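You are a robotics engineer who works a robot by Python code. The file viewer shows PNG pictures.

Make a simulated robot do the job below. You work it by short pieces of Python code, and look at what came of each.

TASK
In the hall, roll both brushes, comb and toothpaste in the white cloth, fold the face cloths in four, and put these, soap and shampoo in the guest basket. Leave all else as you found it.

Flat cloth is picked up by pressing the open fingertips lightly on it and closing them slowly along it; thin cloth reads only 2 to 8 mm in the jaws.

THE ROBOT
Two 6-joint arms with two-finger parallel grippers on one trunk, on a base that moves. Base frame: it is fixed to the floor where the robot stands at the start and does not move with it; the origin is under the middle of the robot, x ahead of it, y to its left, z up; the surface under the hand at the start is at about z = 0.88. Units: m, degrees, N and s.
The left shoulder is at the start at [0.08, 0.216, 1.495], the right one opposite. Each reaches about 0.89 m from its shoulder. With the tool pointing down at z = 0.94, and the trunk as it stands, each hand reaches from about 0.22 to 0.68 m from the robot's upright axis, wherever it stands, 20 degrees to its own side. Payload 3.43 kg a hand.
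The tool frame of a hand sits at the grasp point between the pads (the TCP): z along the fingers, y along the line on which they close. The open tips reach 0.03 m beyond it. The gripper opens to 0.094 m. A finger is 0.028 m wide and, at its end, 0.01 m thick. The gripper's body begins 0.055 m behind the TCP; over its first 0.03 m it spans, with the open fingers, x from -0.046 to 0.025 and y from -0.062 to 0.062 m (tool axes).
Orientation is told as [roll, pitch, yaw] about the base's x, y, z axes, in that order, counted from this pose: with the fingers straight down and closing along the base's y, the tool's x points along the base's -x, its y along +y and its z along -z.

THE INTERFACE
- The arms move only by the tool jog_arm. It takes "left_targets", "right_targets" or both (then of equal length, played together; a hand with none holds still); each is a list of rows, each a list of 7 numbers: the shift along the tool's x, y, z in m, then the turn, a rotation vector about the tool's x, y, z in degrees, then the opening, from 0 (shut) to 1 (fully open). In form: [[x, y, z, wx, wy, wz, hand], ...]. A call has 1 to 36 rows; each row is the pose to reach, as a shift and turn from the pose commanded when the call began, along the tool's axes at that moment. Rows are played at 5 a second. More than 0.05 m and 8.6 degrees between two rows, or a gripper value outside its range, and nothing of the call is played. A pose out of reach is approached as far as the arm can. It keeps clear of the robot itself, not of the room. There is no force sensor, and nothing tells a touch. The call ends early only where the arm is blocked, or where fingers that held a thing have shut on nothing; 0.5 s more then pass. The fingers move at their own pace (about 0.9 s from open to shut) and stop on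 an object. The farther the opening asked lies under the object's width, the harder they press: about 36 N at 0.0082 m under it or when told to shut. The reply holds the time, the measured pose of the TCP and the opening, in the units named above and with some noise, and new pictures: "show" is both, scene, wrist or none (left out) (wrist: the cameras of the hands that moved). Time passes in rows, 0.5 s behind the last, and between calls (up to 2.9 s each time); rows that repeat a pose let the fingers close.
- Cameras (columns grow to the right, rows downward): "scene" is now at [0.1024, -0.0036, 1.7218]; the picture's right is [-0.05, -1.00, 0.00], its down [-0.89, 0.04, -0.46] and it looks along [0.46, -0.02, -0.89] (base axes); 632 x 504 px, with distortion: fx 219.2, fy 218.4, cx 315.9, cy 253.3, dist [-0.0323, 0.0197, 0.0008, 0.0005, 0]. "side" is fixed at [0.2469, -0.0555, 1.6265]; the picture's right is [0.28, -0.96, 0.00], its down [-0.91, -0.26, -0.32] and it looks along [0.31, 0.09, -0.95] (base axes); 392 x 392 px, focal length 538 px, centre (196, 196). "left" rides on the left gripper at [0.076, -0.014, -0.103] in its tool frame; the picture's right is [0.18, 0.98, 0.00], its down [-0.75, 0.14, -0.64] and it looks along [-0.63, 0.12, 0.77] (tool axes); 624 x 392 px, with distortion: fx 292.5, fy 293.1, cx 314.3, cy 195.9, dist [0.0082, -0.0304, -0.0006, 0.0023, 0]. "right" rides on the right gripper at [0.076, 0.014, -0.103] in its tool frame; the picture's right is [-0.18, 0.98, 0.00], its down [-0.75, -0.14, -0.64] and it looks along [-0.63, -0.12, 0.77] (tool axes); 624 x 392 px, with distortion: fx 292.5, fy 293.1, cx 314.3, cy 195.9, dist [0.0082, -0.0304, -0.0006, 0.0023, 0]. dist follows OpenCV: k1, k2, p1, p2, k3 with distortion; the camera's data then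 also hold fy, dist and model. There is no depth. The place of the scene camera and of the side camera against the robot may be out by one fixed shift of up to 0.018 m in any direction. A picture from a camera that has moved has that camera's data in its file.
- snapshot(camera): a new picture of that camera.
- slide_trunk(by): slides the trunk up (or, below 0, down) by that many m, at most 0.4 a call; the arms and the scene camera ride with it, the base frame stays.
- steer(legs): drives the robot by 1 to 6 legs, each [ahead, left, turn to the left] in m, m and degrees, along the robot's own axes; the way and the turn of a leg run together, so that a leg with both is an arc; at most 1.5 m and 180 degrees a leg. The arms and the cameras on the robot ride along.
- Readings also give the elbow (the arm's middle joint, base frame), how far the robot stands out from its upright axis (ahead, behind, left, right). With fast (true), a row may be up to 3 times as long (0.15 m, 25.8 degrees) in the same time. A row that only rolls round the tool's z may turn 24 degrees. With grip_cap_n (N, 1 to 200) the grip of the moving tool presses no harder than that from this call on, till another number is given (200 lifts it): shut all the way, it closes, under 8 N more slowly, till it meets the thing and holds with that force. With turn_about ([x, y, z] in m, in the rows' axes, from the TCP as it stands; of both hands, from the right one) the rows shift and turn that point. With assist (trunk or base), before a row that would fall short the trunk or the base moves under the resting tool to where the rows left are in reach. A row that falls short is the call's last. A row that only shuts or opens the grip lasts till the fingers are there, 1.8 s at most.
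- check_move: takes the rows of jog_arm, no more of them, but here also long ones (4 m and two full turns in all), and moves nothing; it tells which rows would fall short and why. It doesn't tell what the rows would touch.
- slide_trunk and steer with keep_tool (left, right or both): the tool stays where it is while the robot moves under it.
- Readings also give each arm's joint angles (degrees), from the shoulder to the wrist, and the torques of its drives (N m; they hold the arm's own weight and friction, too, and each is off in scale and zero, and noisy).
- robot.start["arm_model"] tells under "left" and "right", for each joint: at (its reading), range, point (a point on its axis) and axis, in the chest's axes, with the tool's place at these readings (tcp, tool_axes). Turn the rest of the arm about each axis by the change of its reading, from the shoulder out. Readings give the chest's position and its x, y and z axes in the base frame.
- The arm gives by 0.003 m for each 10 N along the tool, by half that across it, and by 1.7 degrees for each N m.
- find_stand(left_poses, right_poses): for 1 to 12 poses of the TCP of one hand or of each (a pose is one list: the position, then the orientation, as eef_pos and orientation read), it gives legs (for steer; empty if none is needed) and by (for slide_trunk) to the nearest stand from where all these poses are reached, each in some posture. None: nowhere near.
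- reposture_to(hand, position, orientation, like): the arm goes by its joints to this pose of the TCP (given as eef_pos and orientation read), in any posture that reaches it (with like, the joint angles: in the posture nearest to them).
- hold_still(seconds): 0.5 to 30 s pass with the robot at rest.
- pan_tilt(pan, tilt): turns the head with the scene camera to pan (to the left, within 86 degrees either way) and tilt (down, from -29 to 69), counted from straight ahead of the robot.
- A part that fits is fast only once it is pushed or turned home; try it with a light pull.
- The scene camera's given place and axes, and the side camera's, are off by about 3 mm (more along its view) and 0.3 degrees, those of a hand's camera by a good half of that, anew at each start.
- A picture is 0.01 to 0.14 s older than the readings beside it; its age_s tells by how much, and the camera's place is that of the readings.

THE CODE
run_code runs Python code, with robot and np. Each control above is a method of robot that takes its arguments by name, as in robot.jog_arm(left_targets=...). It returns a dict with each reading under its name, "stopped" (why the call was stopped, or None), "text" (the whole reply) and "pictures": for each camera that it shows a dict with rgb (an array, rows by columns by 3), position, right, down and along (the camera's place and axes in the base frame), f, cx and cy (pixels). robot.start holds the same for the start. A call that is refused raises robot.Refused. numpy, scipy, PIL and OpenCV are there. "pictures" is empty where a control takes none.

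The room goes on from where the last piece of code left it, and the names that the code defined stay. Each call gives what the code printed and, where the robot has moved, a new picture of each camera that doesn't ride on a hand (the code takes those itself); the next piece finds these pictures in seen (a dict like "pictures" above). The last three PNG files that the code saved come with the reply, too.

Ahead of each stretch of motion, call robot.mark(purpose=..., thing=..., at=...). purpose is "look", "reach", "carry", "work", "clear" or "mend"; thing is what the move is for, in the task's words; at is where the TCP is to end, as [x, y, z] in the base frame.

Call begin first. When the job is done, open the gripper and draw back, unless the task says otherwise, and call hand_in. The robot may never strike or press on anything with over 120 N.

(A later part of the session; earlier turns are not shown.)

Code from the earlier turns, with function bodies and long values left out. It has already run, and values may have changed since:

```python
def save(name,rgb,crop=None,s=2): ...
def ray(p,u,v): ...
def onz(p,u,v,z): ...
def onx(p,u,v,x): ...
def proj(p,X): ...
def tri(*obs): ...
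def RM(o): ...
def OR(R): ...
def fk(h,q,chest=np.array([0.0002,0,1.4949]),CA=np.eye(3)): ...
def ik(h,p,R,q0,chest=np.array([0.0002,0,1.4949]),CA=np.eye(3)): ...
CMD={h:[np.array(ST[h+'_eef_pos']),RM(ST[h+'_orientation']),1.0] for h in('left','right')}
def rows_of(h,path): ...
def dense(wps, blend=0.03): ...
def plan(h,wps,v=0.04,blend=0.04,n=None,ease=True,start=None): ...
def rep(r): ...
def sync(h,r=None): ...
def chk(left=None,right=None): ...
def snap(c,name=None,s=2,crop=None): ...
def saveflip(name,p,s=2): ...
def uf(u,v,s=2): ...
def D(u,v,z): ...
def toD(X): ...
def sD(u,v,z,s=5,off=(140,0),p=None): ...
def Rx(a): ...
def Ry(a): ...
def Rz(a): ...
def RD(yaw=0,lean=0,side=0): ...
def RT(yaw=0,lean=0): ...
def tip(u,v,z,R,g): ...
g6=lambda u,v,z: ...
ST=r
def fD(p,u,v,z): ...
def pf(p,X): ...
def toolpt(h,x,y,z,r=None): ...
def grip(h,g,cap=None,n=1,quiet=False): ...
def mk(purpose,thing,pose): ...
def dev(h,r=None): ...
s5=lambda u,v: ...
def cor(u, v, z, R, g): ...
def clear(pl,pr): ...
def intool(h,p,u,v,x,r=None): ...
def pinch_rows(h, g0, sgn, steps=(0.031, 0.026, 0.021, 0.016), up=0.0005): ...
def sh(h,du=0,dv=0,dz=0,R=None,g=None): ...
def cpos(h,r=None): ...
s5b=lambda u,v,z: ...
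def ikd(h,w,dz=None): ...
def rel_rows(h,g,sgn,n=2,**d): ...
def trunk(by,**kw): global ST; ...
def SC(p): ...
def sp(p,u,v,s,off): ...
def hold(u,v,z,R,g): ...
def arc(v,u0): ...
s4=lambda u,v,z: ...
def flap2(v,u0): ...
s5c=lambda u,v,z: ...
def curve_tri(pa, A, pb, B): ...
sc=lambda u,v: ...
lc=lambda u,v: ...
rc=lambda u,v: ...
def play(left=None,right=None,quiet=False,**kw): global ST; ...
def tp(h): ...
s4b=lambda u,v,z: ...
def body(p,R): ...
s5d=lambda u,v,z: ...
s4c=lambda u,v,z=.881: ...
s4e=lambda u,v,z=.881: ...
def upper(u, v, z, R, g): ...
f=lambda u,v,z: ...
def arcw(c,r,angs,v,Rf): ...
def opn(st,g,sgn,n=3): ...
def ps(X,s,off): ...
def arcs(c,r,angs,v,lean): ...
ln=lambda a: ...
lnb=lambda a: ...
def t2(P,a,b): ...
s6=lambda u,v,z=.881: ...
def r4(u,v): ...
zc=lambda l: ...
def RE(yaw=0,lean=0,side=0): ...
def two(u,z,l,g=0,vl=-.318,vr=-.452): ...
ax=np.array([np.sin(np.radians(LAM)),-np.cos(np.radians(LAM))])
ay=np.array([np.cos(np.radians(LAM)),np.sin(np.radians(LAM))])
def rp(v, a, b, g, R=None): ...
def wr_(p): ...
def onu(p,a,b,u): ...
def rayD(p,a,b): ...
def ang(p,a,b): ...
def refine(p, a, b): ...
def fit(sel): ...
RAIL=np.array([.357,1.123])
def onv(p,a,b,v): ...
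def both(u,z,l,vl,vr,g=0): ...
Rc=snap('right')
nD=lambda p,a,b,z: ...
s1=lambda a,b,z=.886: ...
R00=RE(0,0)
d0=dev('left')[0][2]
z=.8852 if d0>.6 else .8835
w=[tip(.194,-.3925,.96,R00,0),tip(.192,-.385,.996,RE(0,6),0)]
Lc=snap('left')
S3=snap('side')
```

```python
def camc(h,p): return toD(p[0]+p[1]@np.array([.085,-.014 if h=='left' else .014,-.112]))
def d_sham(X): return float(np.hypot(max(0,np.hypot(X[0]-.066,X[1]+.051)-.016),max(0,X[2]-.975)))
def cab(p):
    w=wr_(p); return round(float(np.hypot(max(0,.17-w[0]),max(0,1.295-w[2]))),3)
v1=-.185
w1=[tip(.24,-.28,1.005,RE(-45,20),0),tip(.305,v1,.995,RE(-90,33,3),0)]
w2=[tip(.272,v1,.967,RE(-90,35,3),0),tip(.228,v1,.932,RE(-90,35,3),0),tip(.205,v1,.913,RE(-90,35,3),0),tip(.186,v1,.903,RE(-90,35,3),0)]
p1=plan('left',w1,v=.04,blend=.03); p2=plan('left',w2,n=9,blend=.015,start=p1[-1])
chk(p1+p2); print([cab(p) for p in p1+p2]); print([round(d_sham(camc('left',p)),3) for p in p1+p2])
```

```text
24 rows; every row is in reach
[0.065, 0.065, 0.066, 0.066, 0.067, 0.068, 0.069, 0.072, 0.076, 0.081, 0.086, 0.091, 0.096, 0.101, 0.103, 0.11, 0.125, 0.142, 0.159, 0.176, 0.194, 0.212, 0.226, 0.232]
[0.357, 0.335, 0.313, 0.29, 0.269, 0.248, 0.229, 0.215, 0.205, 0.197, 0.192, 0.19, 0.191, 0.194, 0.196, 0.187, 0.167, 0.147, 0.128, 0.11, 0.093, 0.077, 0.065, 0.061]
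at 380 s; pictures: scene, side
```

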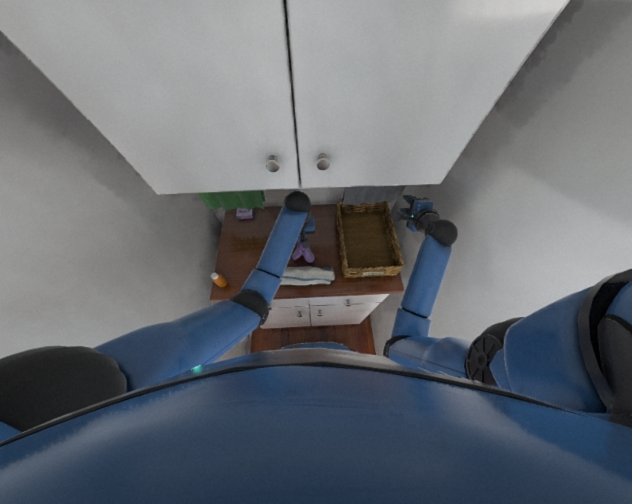

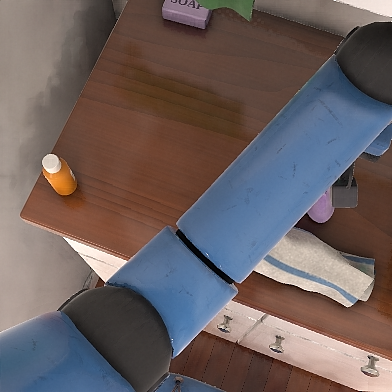

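```python
mk('work','purple face cloth',p2[-1])
play(left=p1+p2,quiet=True)
print(dev('left'),ST['left_width'])
Lc=snap('left'); saveflip('l0.png',Lc); S3=snap('side'); save('side.png',S3['rgb'],(60,0,320,260),4); save('scene.png',snap('scene')['rgb'],(200,190,350,310),8)
```

```text
(array([ 0.7304,  0.258 , -0.5409]), array([ 0.2,  0. , -0.2])) 0.0101
at 385 s; pictures: scene, side, l0.png, side.png, scene.png
```

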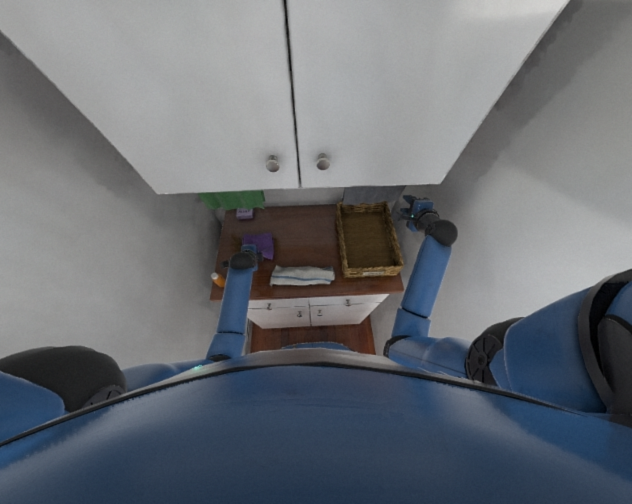

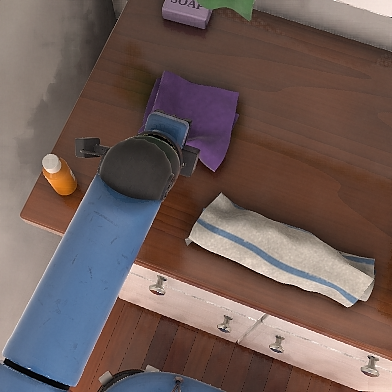

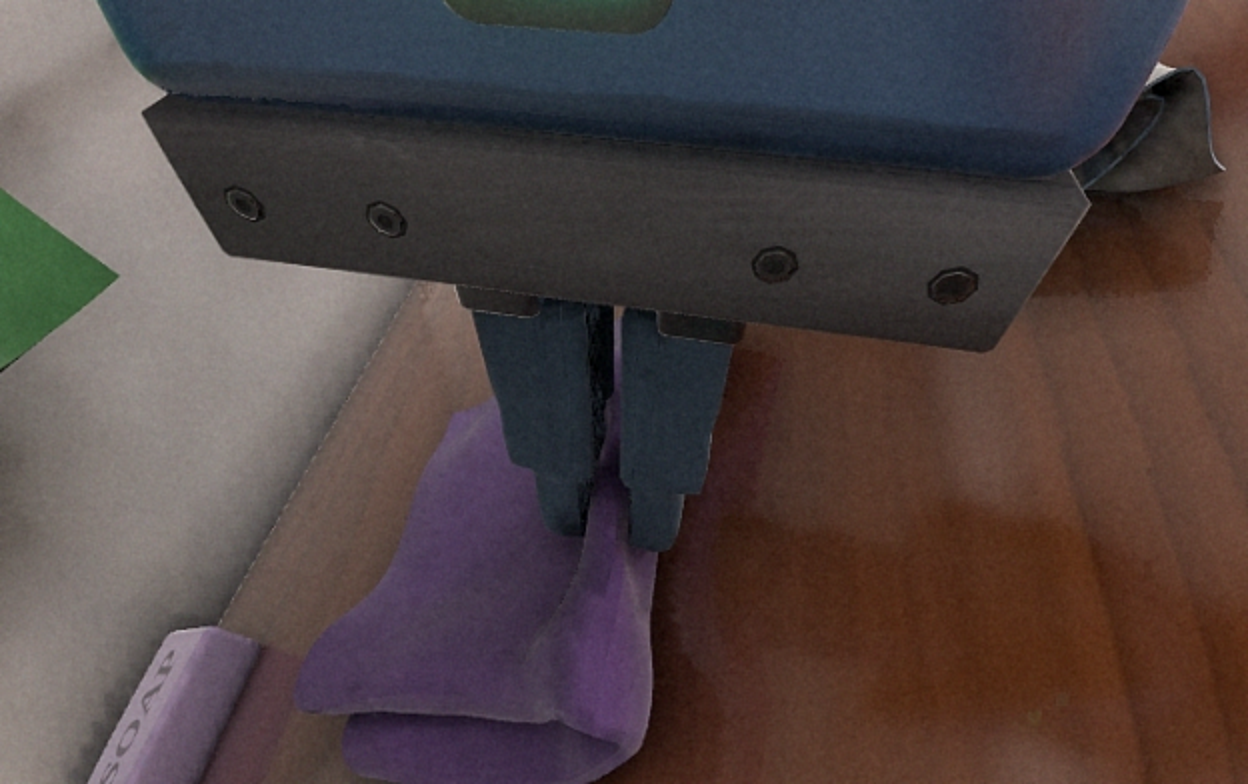

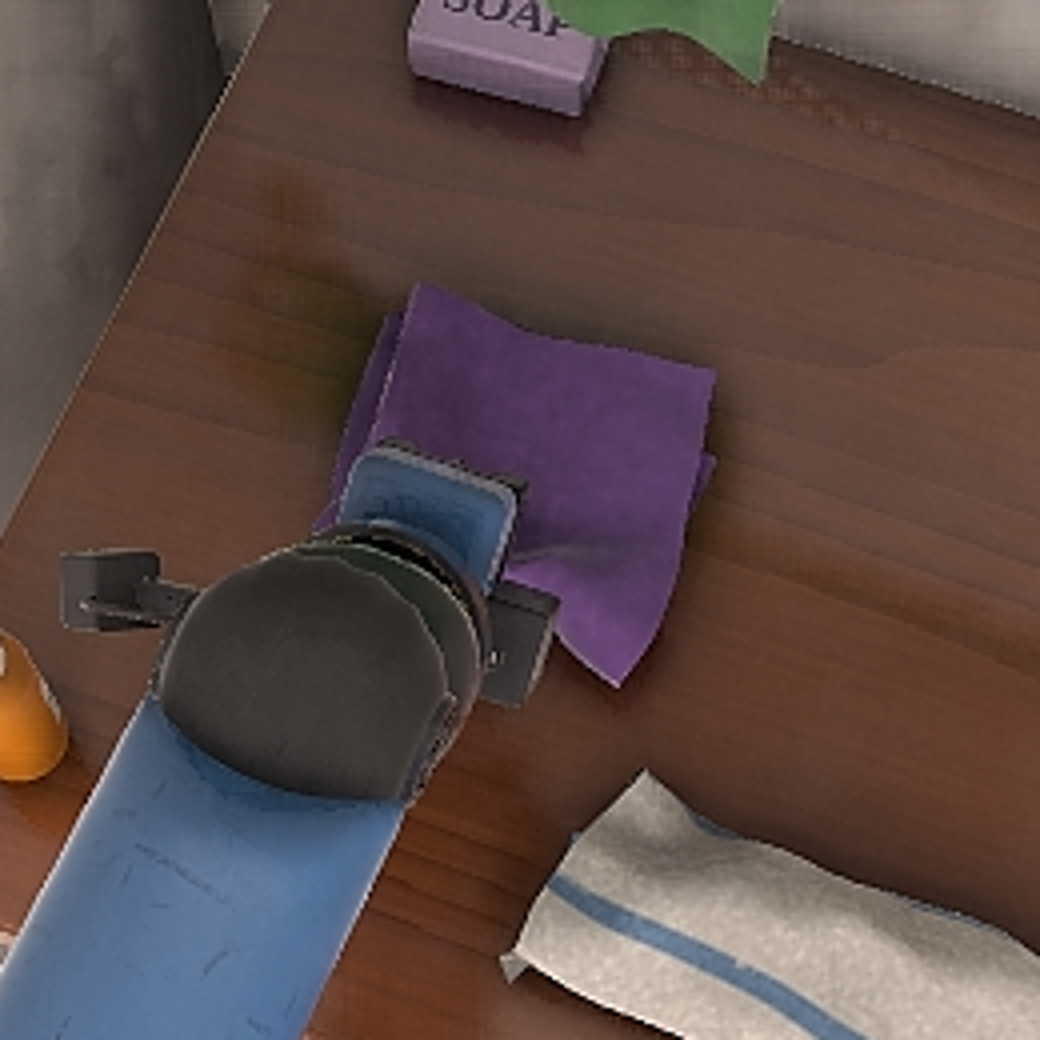

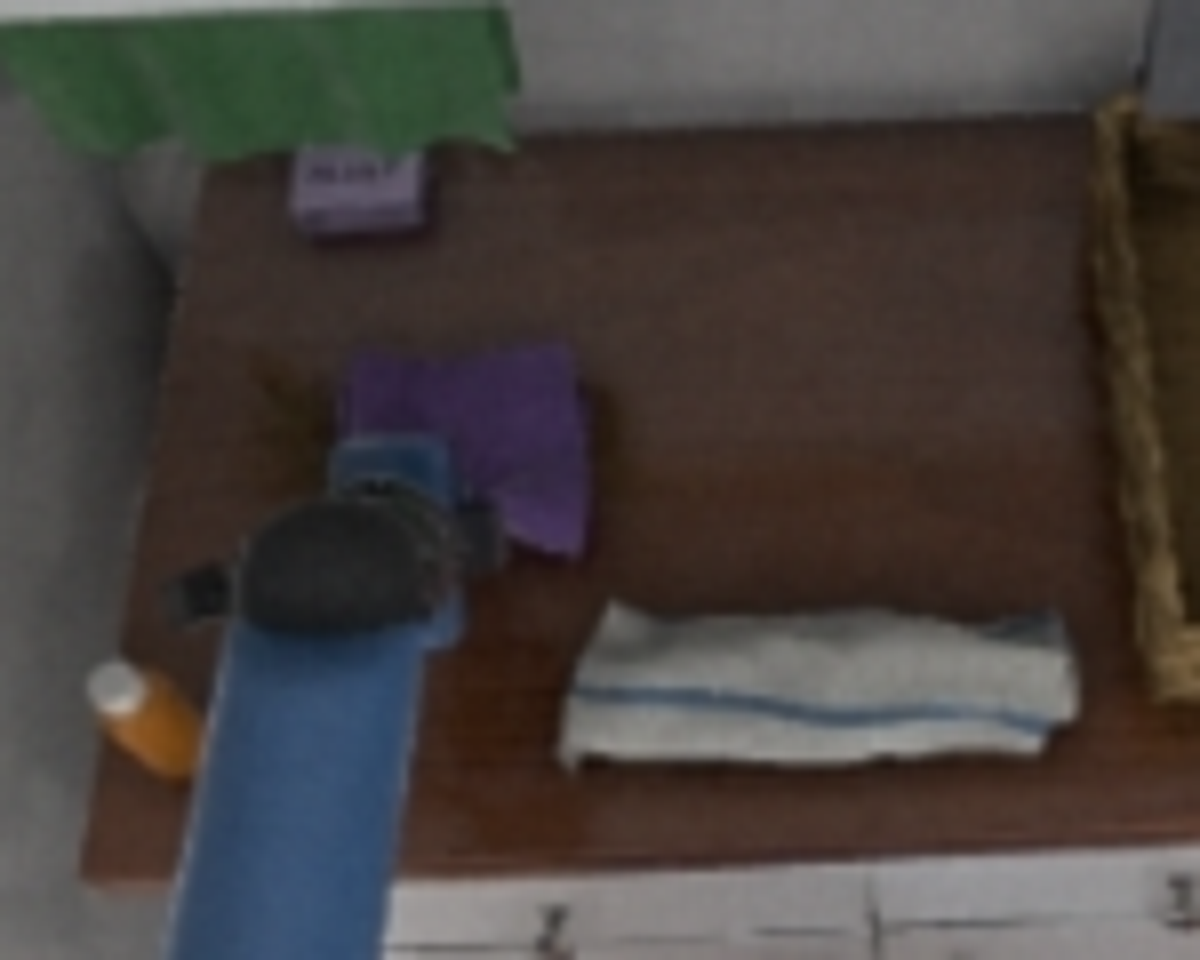

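```python
print('grey right',onu(Rc,*uf(480,538),.346),onu(Rc,*uf(690,564),.342))
mk('clear','purple face cloth',sh('left',du=-.03,dz=.03))
grip('left',.03,n=1,quiet=True)
vL,vR=-.607,-.767
wl=[tip(.160,v1,.917,RE(-90,35,3),.032),tip(.145,v1-.01,.96,RE(-90,38,3),.034),tip(.19,-.40,1.08,RE(-90,52),.036),rp(vL,-.075,0,.036),rp(vL,-.04,-.002,.036)]
pl=plan('left',wl,v=.04,blend=.025); 
pr=[tuple(CMD['right'])]*(len(pl)-7)+plan('right',[rp(vR,-.075,-.002,.036),rp(vR,-.04,-.004,.036)],n=7,blend=.02)
print(len(pl),clear(pl,pr).min(),min(cab(p) for p in pl+pr),min(d_sham(camc('left',p)) for p in pl)); chk(pl+[rp(vL,.014,-.002,.036)],pr+[rp(vR,.023,-.004,.036)])
```

```text
grey right [ 0.346 -0.798  1.128] [ 0.342 -0.791  1.022]
16 0.039 0.077 0.0635504444776649
17 rows; every row is in reach
at 386 s; pictures: scene, side
```

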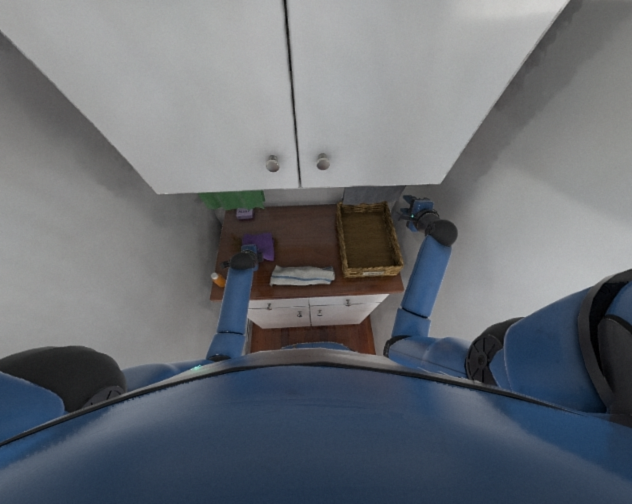

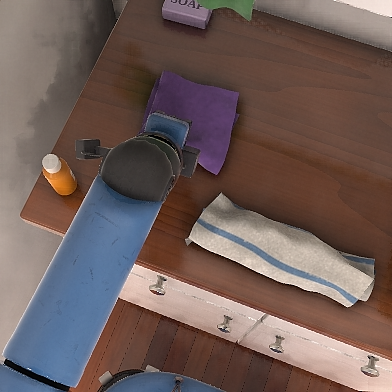

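```python
vL,vR=-.603,-.763
e=[tip(.176,v1,.906,RE(-90,35,3),.032),tip(.162,v1,.913,RE(-90,35,3),.032)]
wl=[tip(.145,v1-.01,.95,RE(-90,38,3),.034),tip(.19,-.40,1.08,RE(-90,52),.036),rp(vL,-.075,0,.036),rp(vL,-.04,-.002,.036)]
pl=e+plan('left',wl,v=.042,blend=.025,start=e[-1])
pr=[tuple(CMD['right'])]*(len(pl)-7)+plan('right',[rp(vR,-.075,-.002,.036),rp(vR,-.04,-.004,.036)],n=7,blend=.02)
mk('reach','grey face cloth',pl[-1])
play(left=pl,right=pr,quiet=True)
print(dev('left'),dev('right'))
Lb=snap('left'); Rb=snap('right'); saveflip('l0.png',Lb); saveflip('r0.png',Rb); S3=snap('side'); save('side.png',S3['rgb'],(60,0,320,260),4)
```

```text
(array([ 0.2224, -0.058 , -0.8973]), array([ 0.1,  0.1, -0.2])) (array([-2.0753, -0.149 ,  1.6847]), array([ 0., -0., -0.]))
at 390 s; pictures: scene, side, l0.png, r0.png, side.png
```

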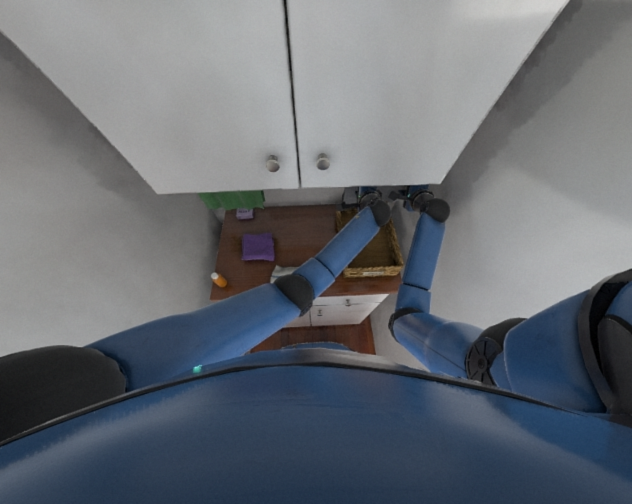

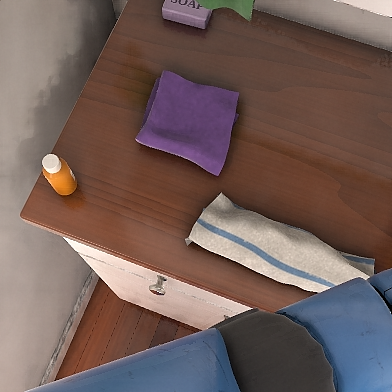

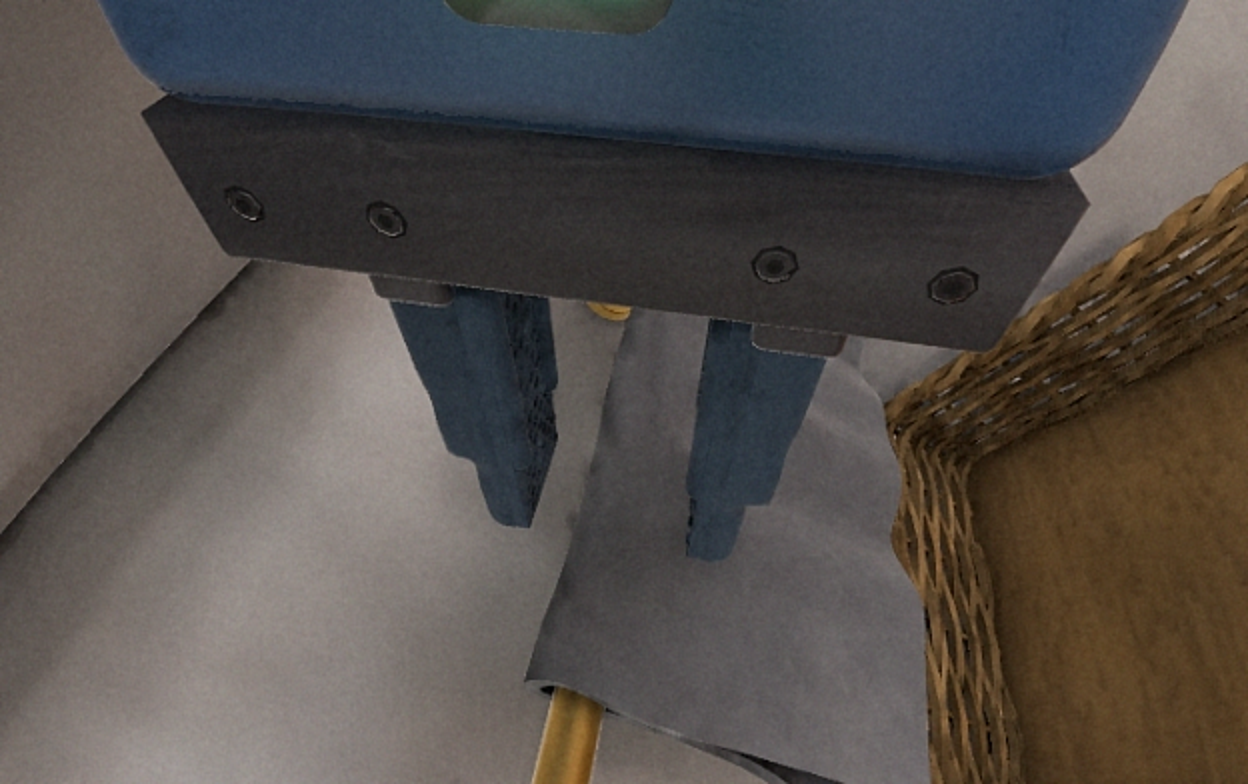

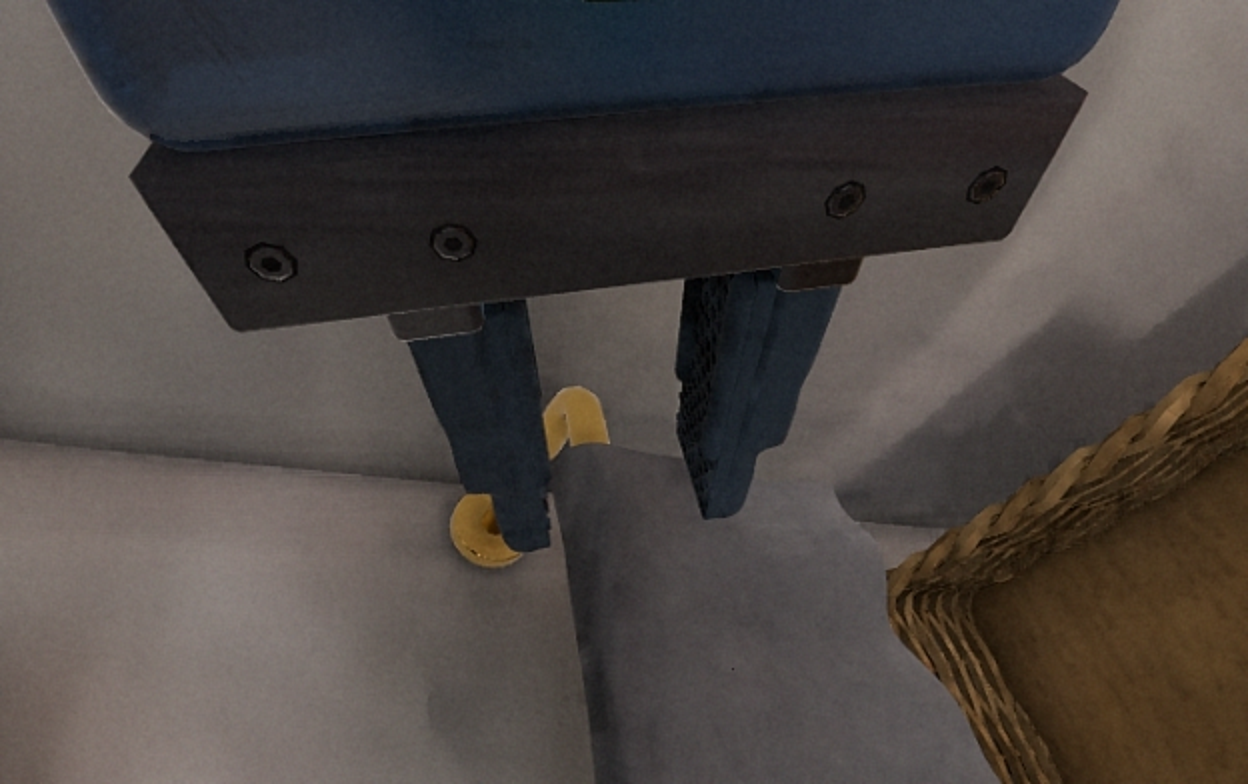

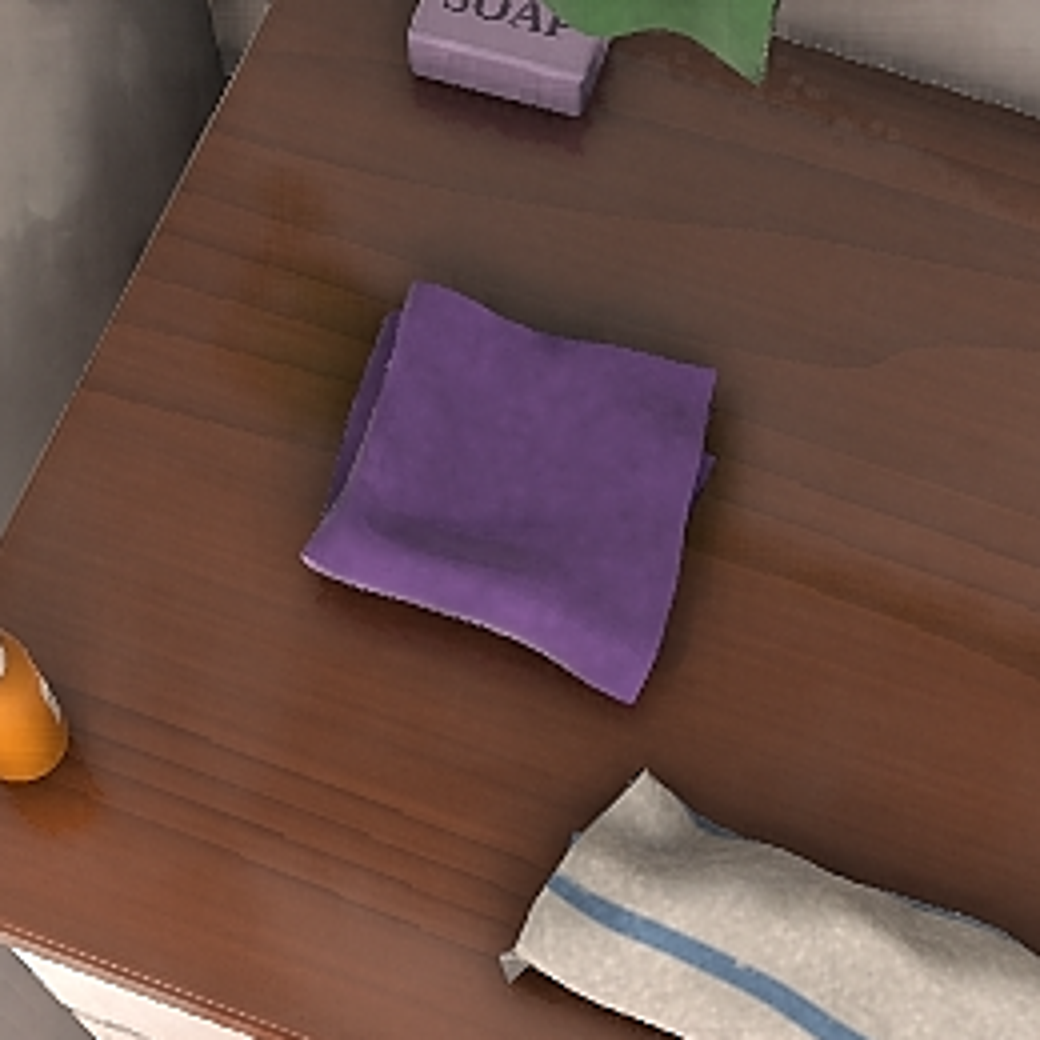

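```python
def boff(p,a,b):
    o,a1=ang(p,*a);_,b1=ang(p,*b); m=np.radians((a1+b1)/2); d=np.array([np.cos(m),np.sin(m)])
    t=((RAIL-o)@ax)/(d@ax); return round(float((o+t*d-RAIL)@ay),4),round(.014/np.radians(abs(a1-b1))-t,4)
print(boff(Lb,(549,705),(602,713)),boff(Lb,(534,772),(590,780)),boff(Rb,(569,430),(608,428)))
print(onu(Lb,*uf(575,688),.346),onu(Rb,*uf(590,444),.347))
```

```text
(0.0, np.float64(0.0001)) (-0.0001, np.float64(0.0017)) (-0.0017, np.float64(-0.0036))
[ 0.346 -0.561  1.129] [ 0.347 -0.801  1.128]
at 390 s; pictures: none, as the robot has not moved
```

```python
def off_rail(name,vL,vR,aL,aR,BL,BR,RLs=None,RRs=None):
    pl=plan('left',[rp(vL,aL,-.002+BL,.036,RLs)],n=5); pr=plan('right',[rp(vR,aR,-.002+BR,.036,RRs)],n=5)
    mk('reach',name,pl[-1])
    pl+=[rp(vL,aL,BL,.028,RLs),rp(vL,aL,BL,0,RLs)]; pr+=[rp(vR,aR,BR,.028,RRs),rp(vR,aR,BR,0,RRs)]
    play(left=pl,right=pr,quiet=True,grip_cap_n=10)
    print(dev('left'),dev('right'),ST['left_width'],ST['right_width'])
    assert .016<ST['left_width']<.026 and .016<ST['right_width']<.026
    pl=[rp(vL,a,BL,0,RLs) for a in np.linspace(aL,-.026,9)[1:]]; pr=[rp(vR,a,BR,0,RRs) for a in np.linspace(aR,-.026,9)[1:]]
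    mk('work',name,pl[-1])
    play(left=pl,right=pr,quiet=True)
    print(dev('left'),dev('right'),ST['left_width'],ST['right_width'])
off_rail('grey face cloth',vL,vR,.014,.023,.0007,-.0018)
Lc=snap('left'); Rc=snap('right'); saveflip('l0.png',Lc); saveflip('r0.png',Rc)
```

```text
(array([ 0.1365, -0.2656, -1.2876]), array([ 0.1,  0.2, -0.1])) (array([-1.2027, -0.7014,  2.1259]), array([ 0. , -0. ,  0.1])) 0.0211 0.0238
(array([ 0.6728, -0.1974,  0.0528]), array([ 0. , -0. , -0.2])) (array([-1.9962, -0.3334,  1.8803]), array([ 0.1, -0.4,  0.1])) 0.0152 0.0094
at 395 s; pictures: scene, side, l0.png, r0.png
```

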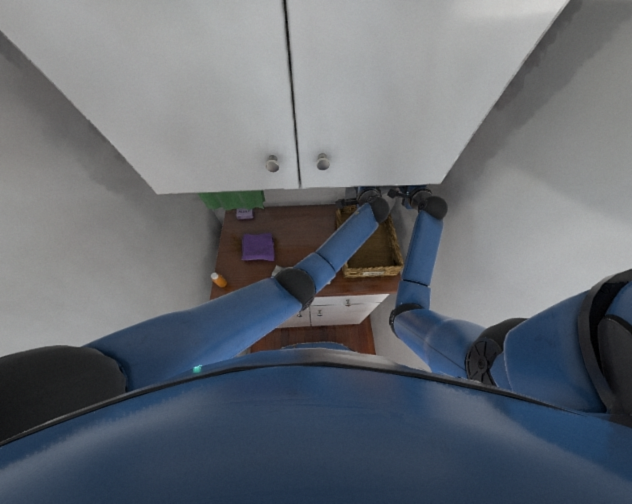

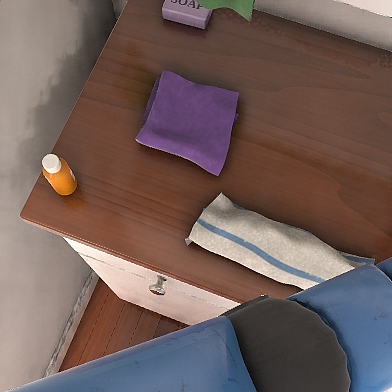

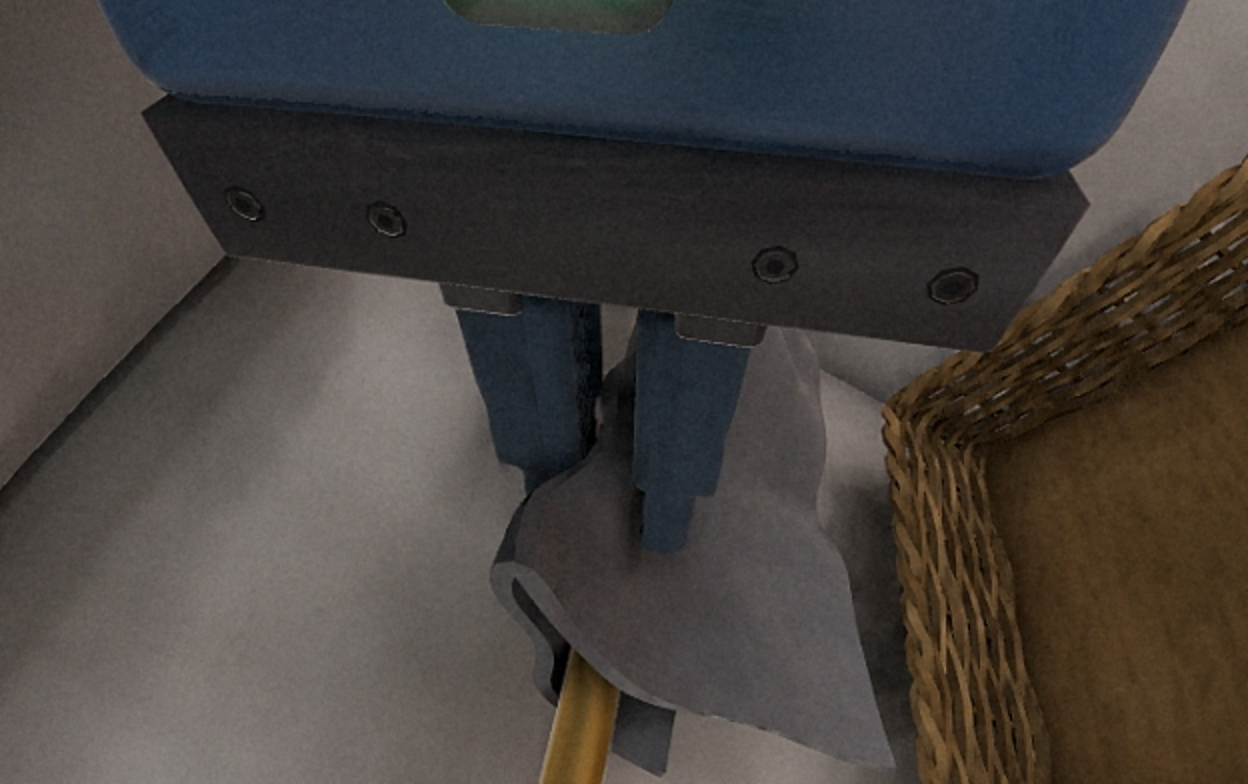

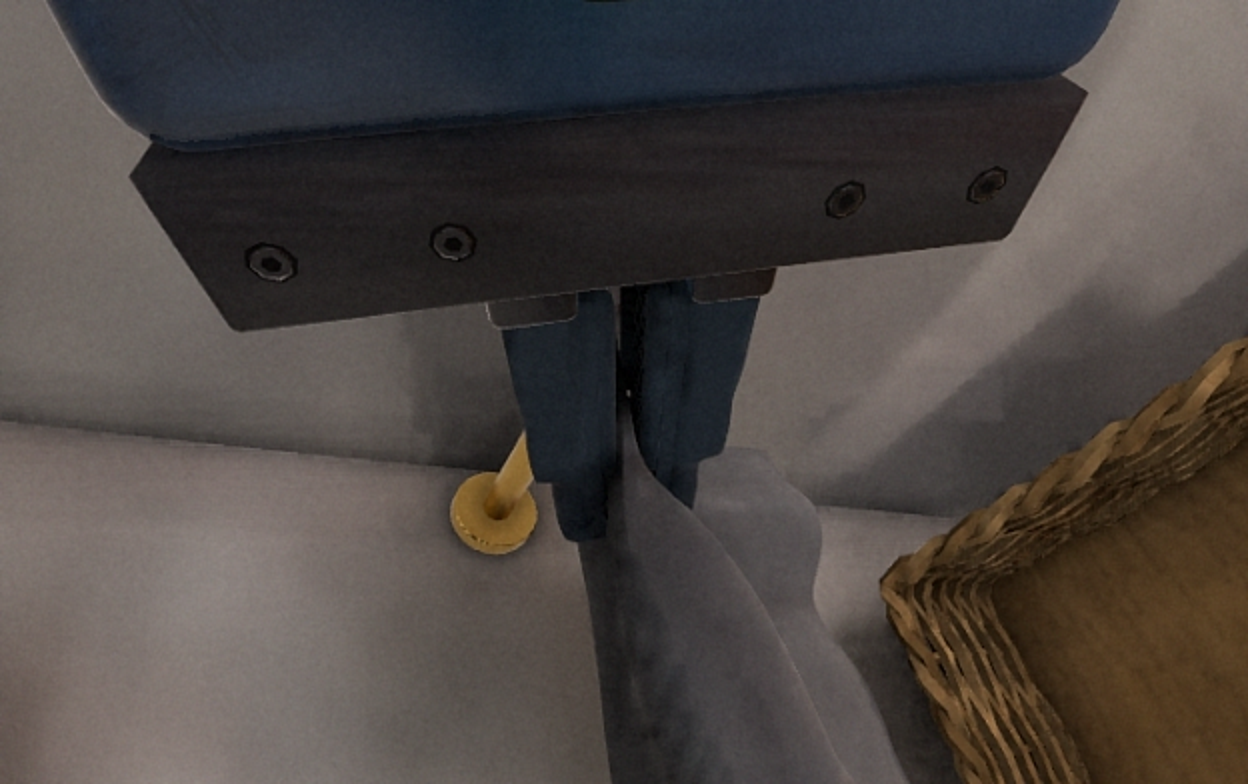

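```python
W=[both(.29,1.14,62,vL,vR),both(.24,1.128,58,vL+.01,vR+.01),both(.235,1.11,54,-.36,-.52),both(.245,1.07,49,-.316,-.476),both(.278,1.005,42,-.314,-.474)]
pl=plan('left',[w[0] for w in W],n=17,blend=.03); pr=plan('right',[w[1] for w in W],n=17,blend=.03)
print(len(pl),len(pr),min(cab(p) for p in pl+pr)); chk(pl,pr)
mk('carry','grey face cloth',pl[-1])
play(left=pl,right=pr,quiet=True,grip_cap_n=15)
print(dev('left'),dev('right'),ST['left_width'],ST['right_width'])
Lc=snap('left'); Rc=snap('right'); saveflip('l0.png',Lc); saveflip('r0.png',Rc)
```

```text
17 17 0.077
17 rows; every row is in reach
(array([0.737 , 0.1107, 0.3057]), array([ 0.3, -0.1,  0.2])) (array([-0.7509, -0.152 ,  2.0057]), array([ 0.3, -0.4, -0.1])) 0.009 0.0094
at 400 s; pictures: scene, side, l0.png, r0.png
```

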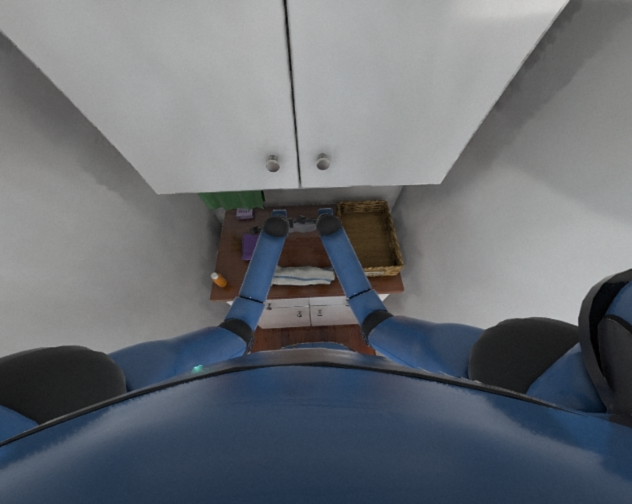

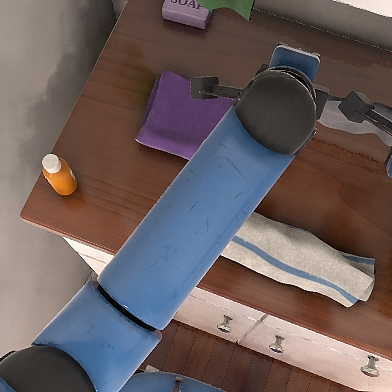

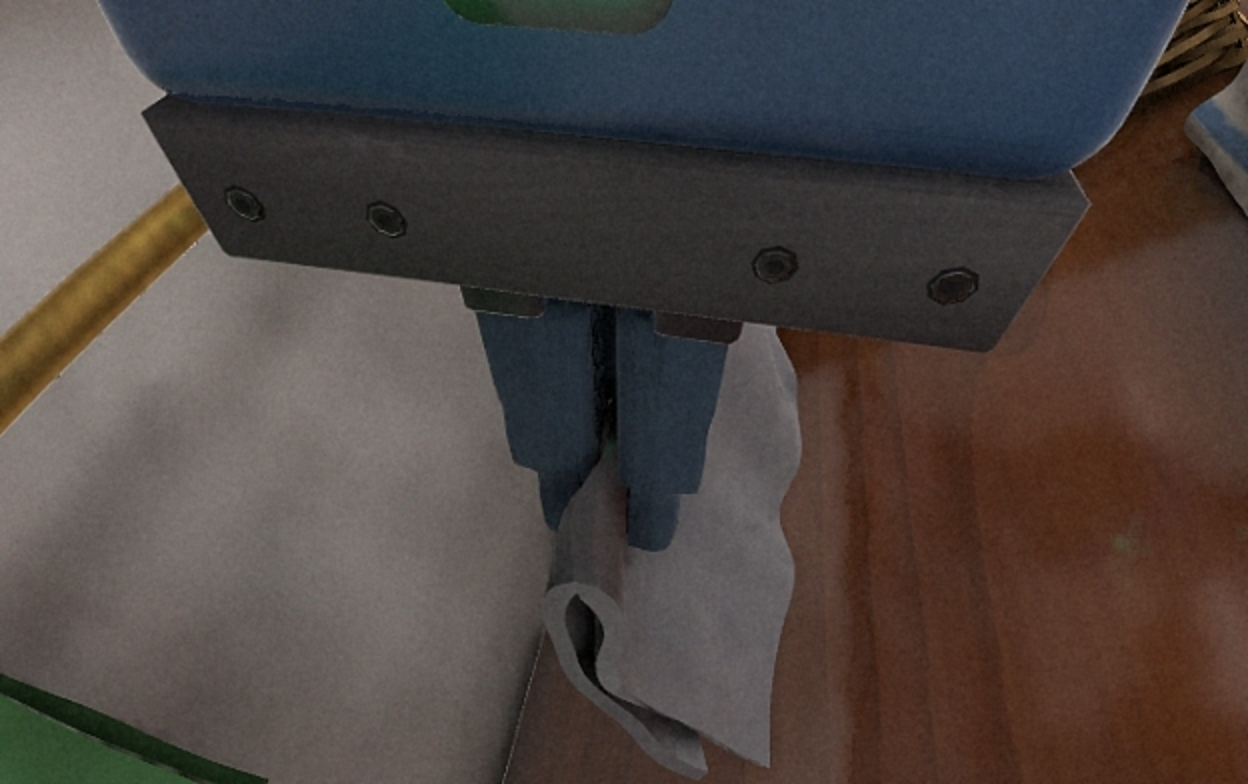

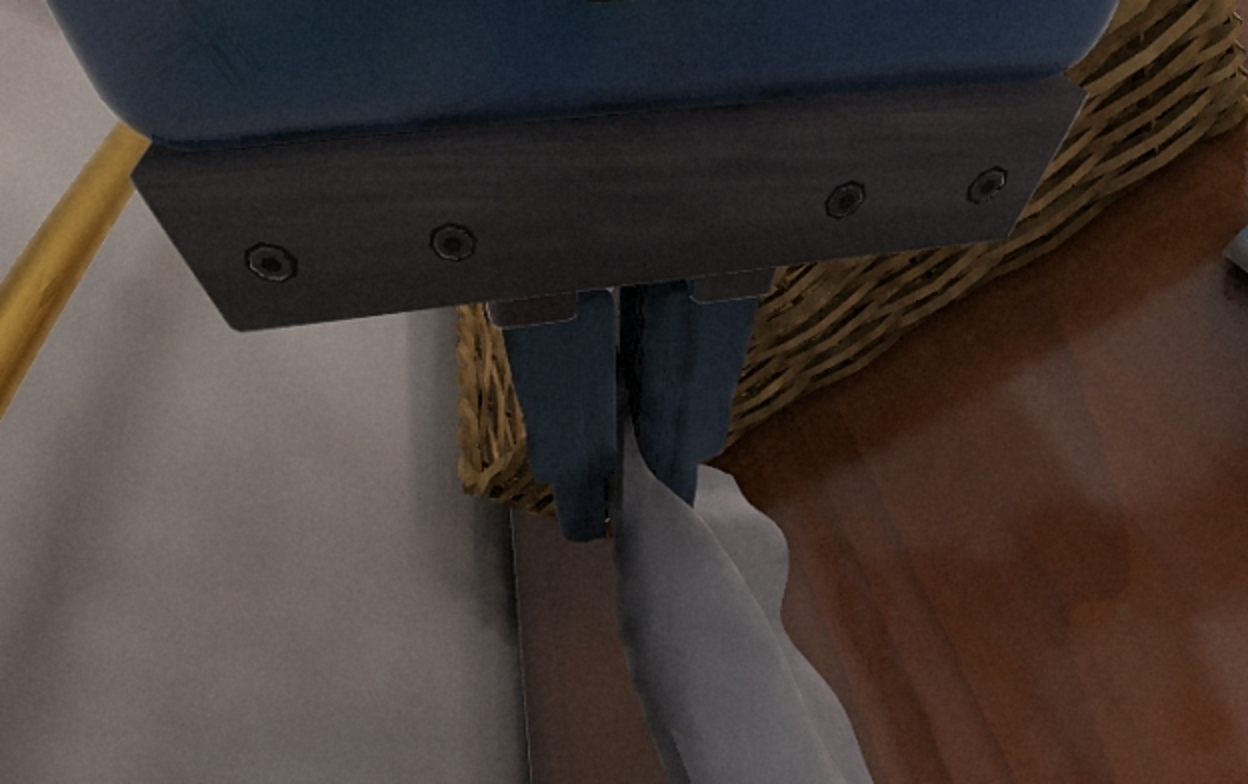

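```python
def lay_half(name,vl,vr,ue):
    W=[both(ue+.096,.978,41,vl,vr),both(ue+.063,.943,40,vl,vr),both(ue+.023,.91,38,vl,vr),both(ue,.898,38,vl,vr)]
    pl=plan('left',[w[0] for w in W],n=10,blend=.015); pr=plan('right',[w[1] for w in W],n=10,blend=.015)
    mk('carry',name,pl[-1])
    play(left=pl,right=pr,quiet=True)
    print(dev('left'),dev('right'),ST['left_width'],ST['right_width'])
    mk('clear',name,sh('left',du=-.03,dz=.04))
    grip(['left','right'],.024,n=1,quiet=True,cap=25)
lay_half('grey face cloth',-.314,-.474,.184)
Lc=snap('left'); saveflip('l1.png',Lc)
ue=.184
el=[tip(ue-.012,-.314,.904,RE(-90,38),.025),tip(ue-.026,-.314,.914,RE(-90,38),.025)]
er=[tip(ue-.014,-.474,.902,RE(-90,38),.025),tip(ue-.03,-.474,.912,RE(-90,38),.025)]
wl=[tip(.145,-.32,.945,RE(-84,34),.035),tip(.195,-.385,.965,RE(0,0),.062)]
wr=[tip(.14,-.48,.96,RE(-90,40),.03),tip(.17,-.55,1.05,RE(-90,50),.036),tip(.2,-.60,1.09,RE(-90,56),.036)]
pl=el+plan('left',wl,v=.04,blend=.015,start=el[-1]); pr=er+plan('right',wr,n=9,blend=.02,start=er[-1])
print(len(pl),clear(pl,pr).min())
mk('reach','grey face cloth',pl[-1])
play(left=pl,right=pr,quiet=True)
Lc=snap('left'); save('l0.png',Lc['rgb']); S3=snap('side'); save('side.png',S3['rgb'],(200,60,392,310),4)
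```

```text
(array([-0.0379,  0.2252, -0.0403]), array([-0.2,  0.1, -0. ])) (array([0.0397, 0.4813, 1.8597]), array([ 0.4, -0.1, -0.1])) 0.009 0.0094
17 0.042
at 408 s; pictures: scene, side, l1.png, l0.png, side.png
```

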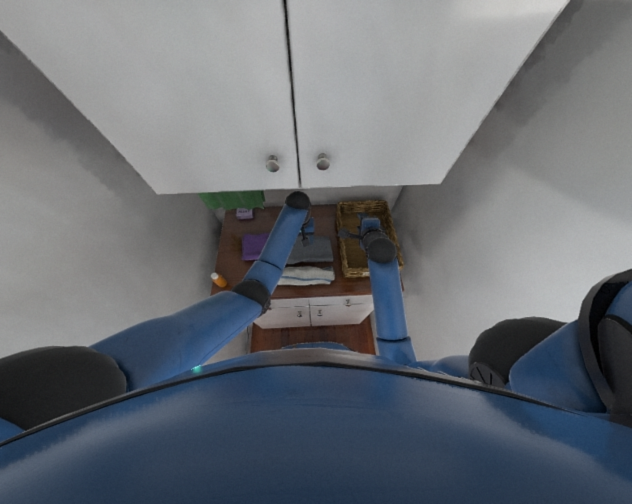

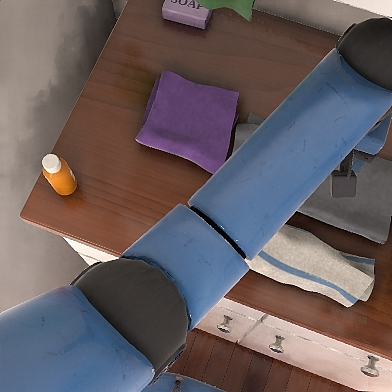

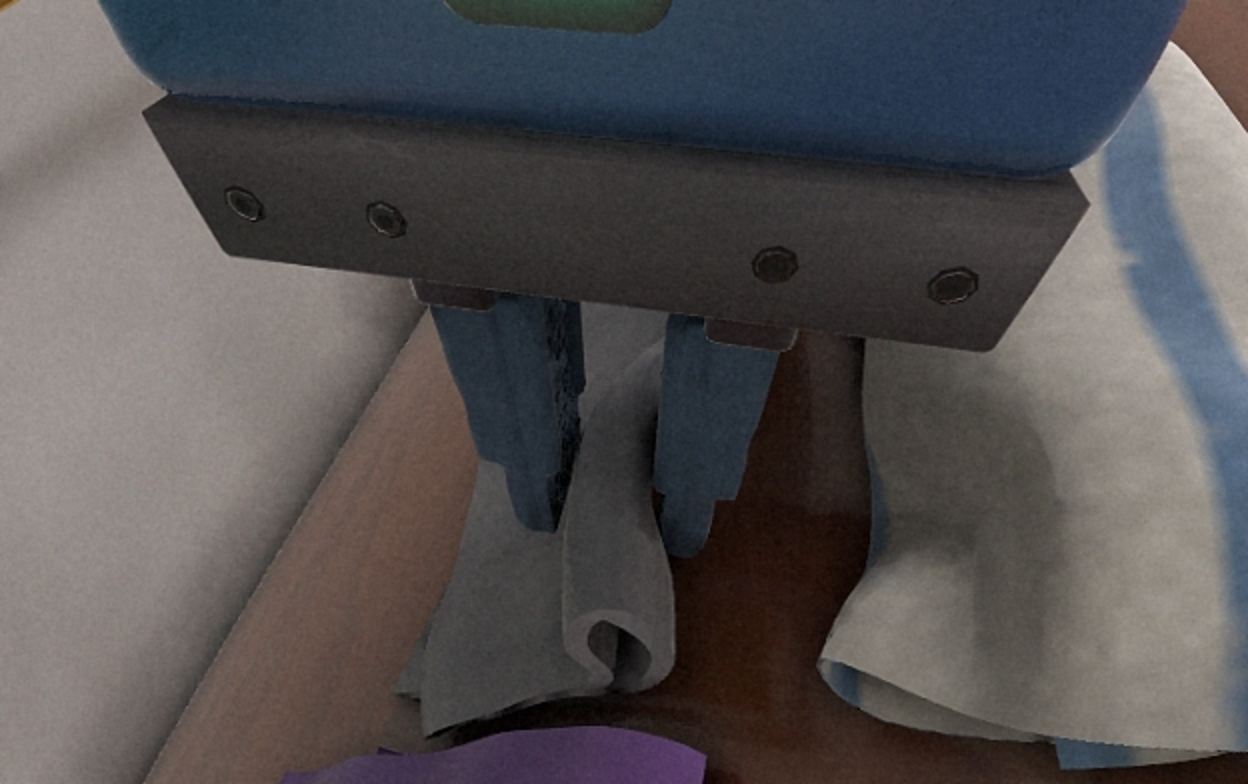

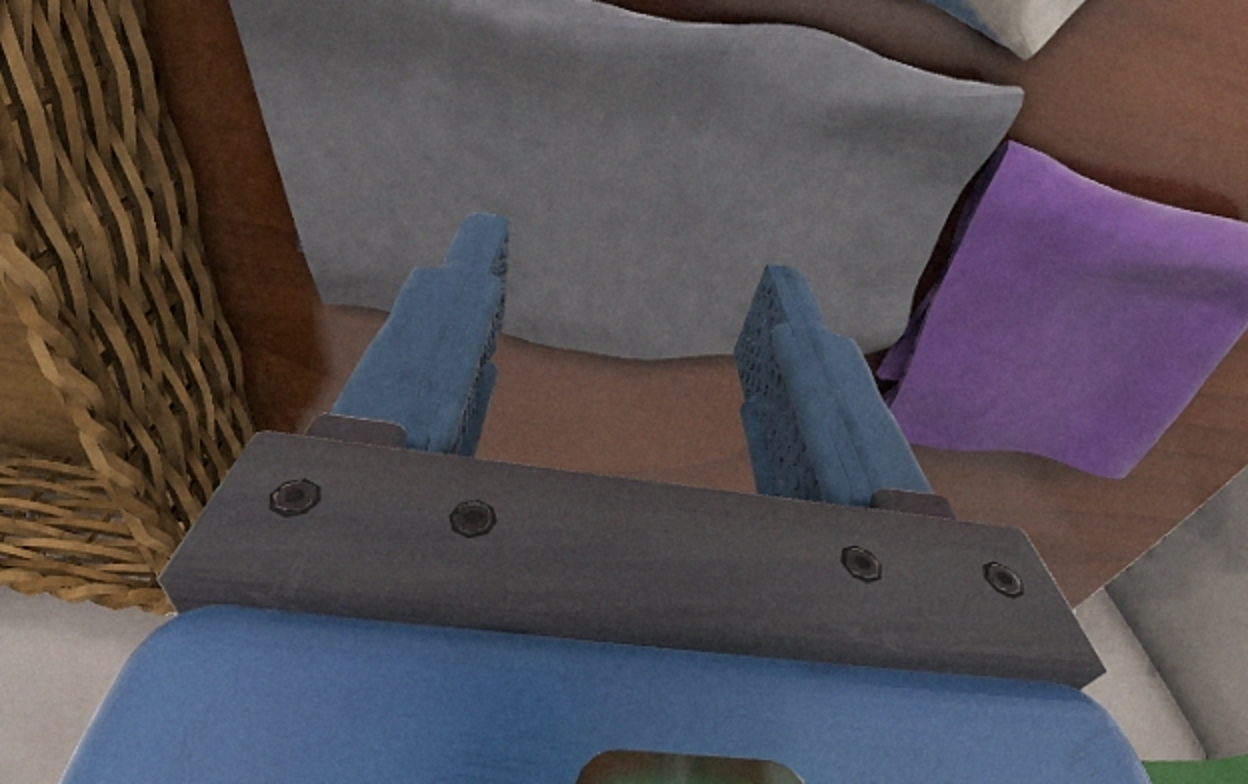

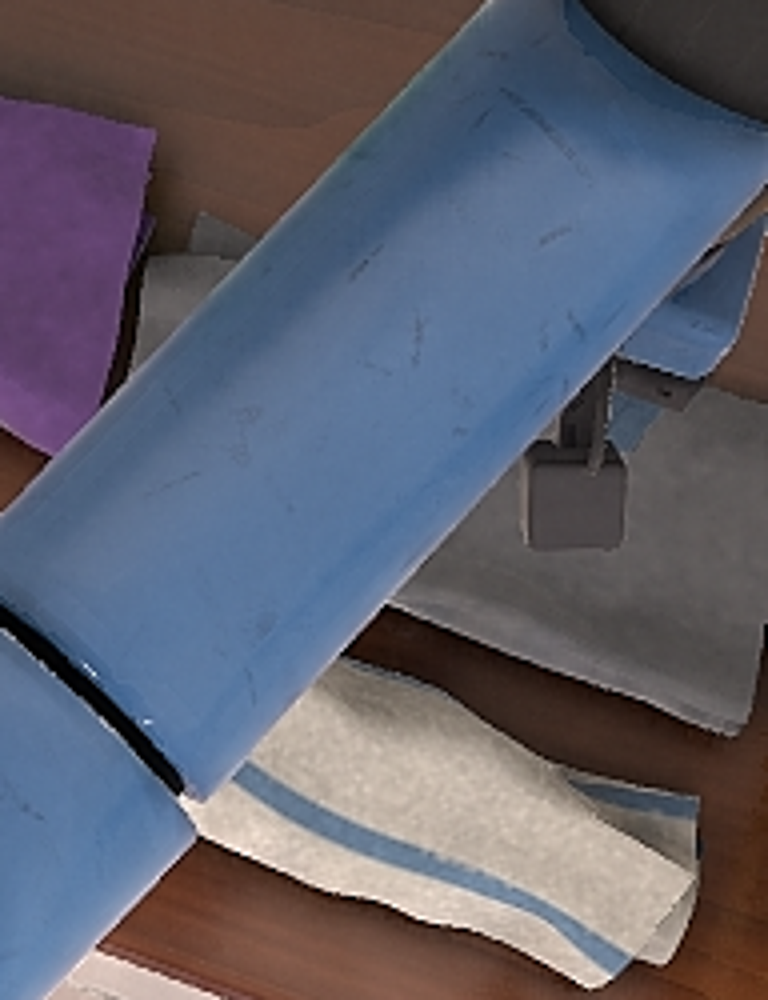

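```python
for n,(a,b,z) in dict(nearL=(1022,92,.897),edgeL=(950,210,.889),topL=(903,338,.887),topR=(325,303,.886),botR=(297,250,.883),edgeR2=(232,2,.892),far2=(650,360,.887),near1=(620,3,.895),near2=(800,26,.897)).items(): print(n,nD(Lc,a,b,z))
s4=lambda a,b,z=.886:toD(onz(*sp(S3,a,b,4,(200,60)),z)).round(4)
print('botL',s4(202,213,.883),'topL',s4(147,256,.887),'near',s4(390,601,.893),s4(740,734,.893))
```

```text
nearL [ 0.1416 -0.2701  0.897 ]
edgeL [ 0.1838 -0.2676  0.889 ]
topL [ 0.2407 -0.2562  0.887 ]
topR [ 0.2685 -0.5006  0.886 ]
botR [ 0.2474 -0.5096  0.883 ]
edgeR2 [ 0.1617 -0.512   0.892 ]
far2 [ 0.272  -0.3615  0.887 ]
near1 [ 0.1424 -0.3981  0.895 ]
near2 [ 0.1381 -0.3452  0.897 ]
botL [ 0.272  -0.2687  0.883 ] topL [ 0.2452 -0.2552  0.887 ] near [ 0.1435 -0.3815  0.893 ] [ 0.1395 -0.5103  0.893 ]
at 408 s; pictures: none, as the robot has not moved
```

```python
def pinch_mid(name,u,v,z=.8856):
    w=[tip(u,v,.90,R00,.062),tip(u,v,z,R00,.062)]
    mk('reach',name,w[-1])
    rows=plan('left',w,n=6,blend=.006)+[tip(u,v,z,R00,g) for g in (.054,.046,.038,.03,.022)]+[tip(u,v,z+.0006,R00,0)]*2
    play(left=rows,quiet=True)
    print(dev('left'),ST['left_width'])
pinch_mid('grey face cloth',.198,-.382,.8860)
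if ST['left_width']>.012:
    w=[tip(.198,-.382,.96,R00,0),tip(.192,-.375,1.0,RE(0,8),0)]
    mk('work','grey face cloth',w[-1])
    play(left=plan('left',w,n=8,blend=.01),quiet=True)
    print(dev('left'),ST['left_width'],cab(CMD['left']))
Lc=snap('left'); save('l0.png',Lc['rgb']); save('scene.png',snap('scene')['rgb'],(230,200,360,300),8)
```

```text
(array([ 0.4228, -0.2986,  1.1   ]), array([-0. , -0.1,  0.1])) 0.0125
(array([ 0.5174,  0.0663, -0.308 ]), array([-0.1,  0.2,  0.2])) 0.0121 0.063
at 416 s; pictures: scene, side, l0.png, scene.png
```

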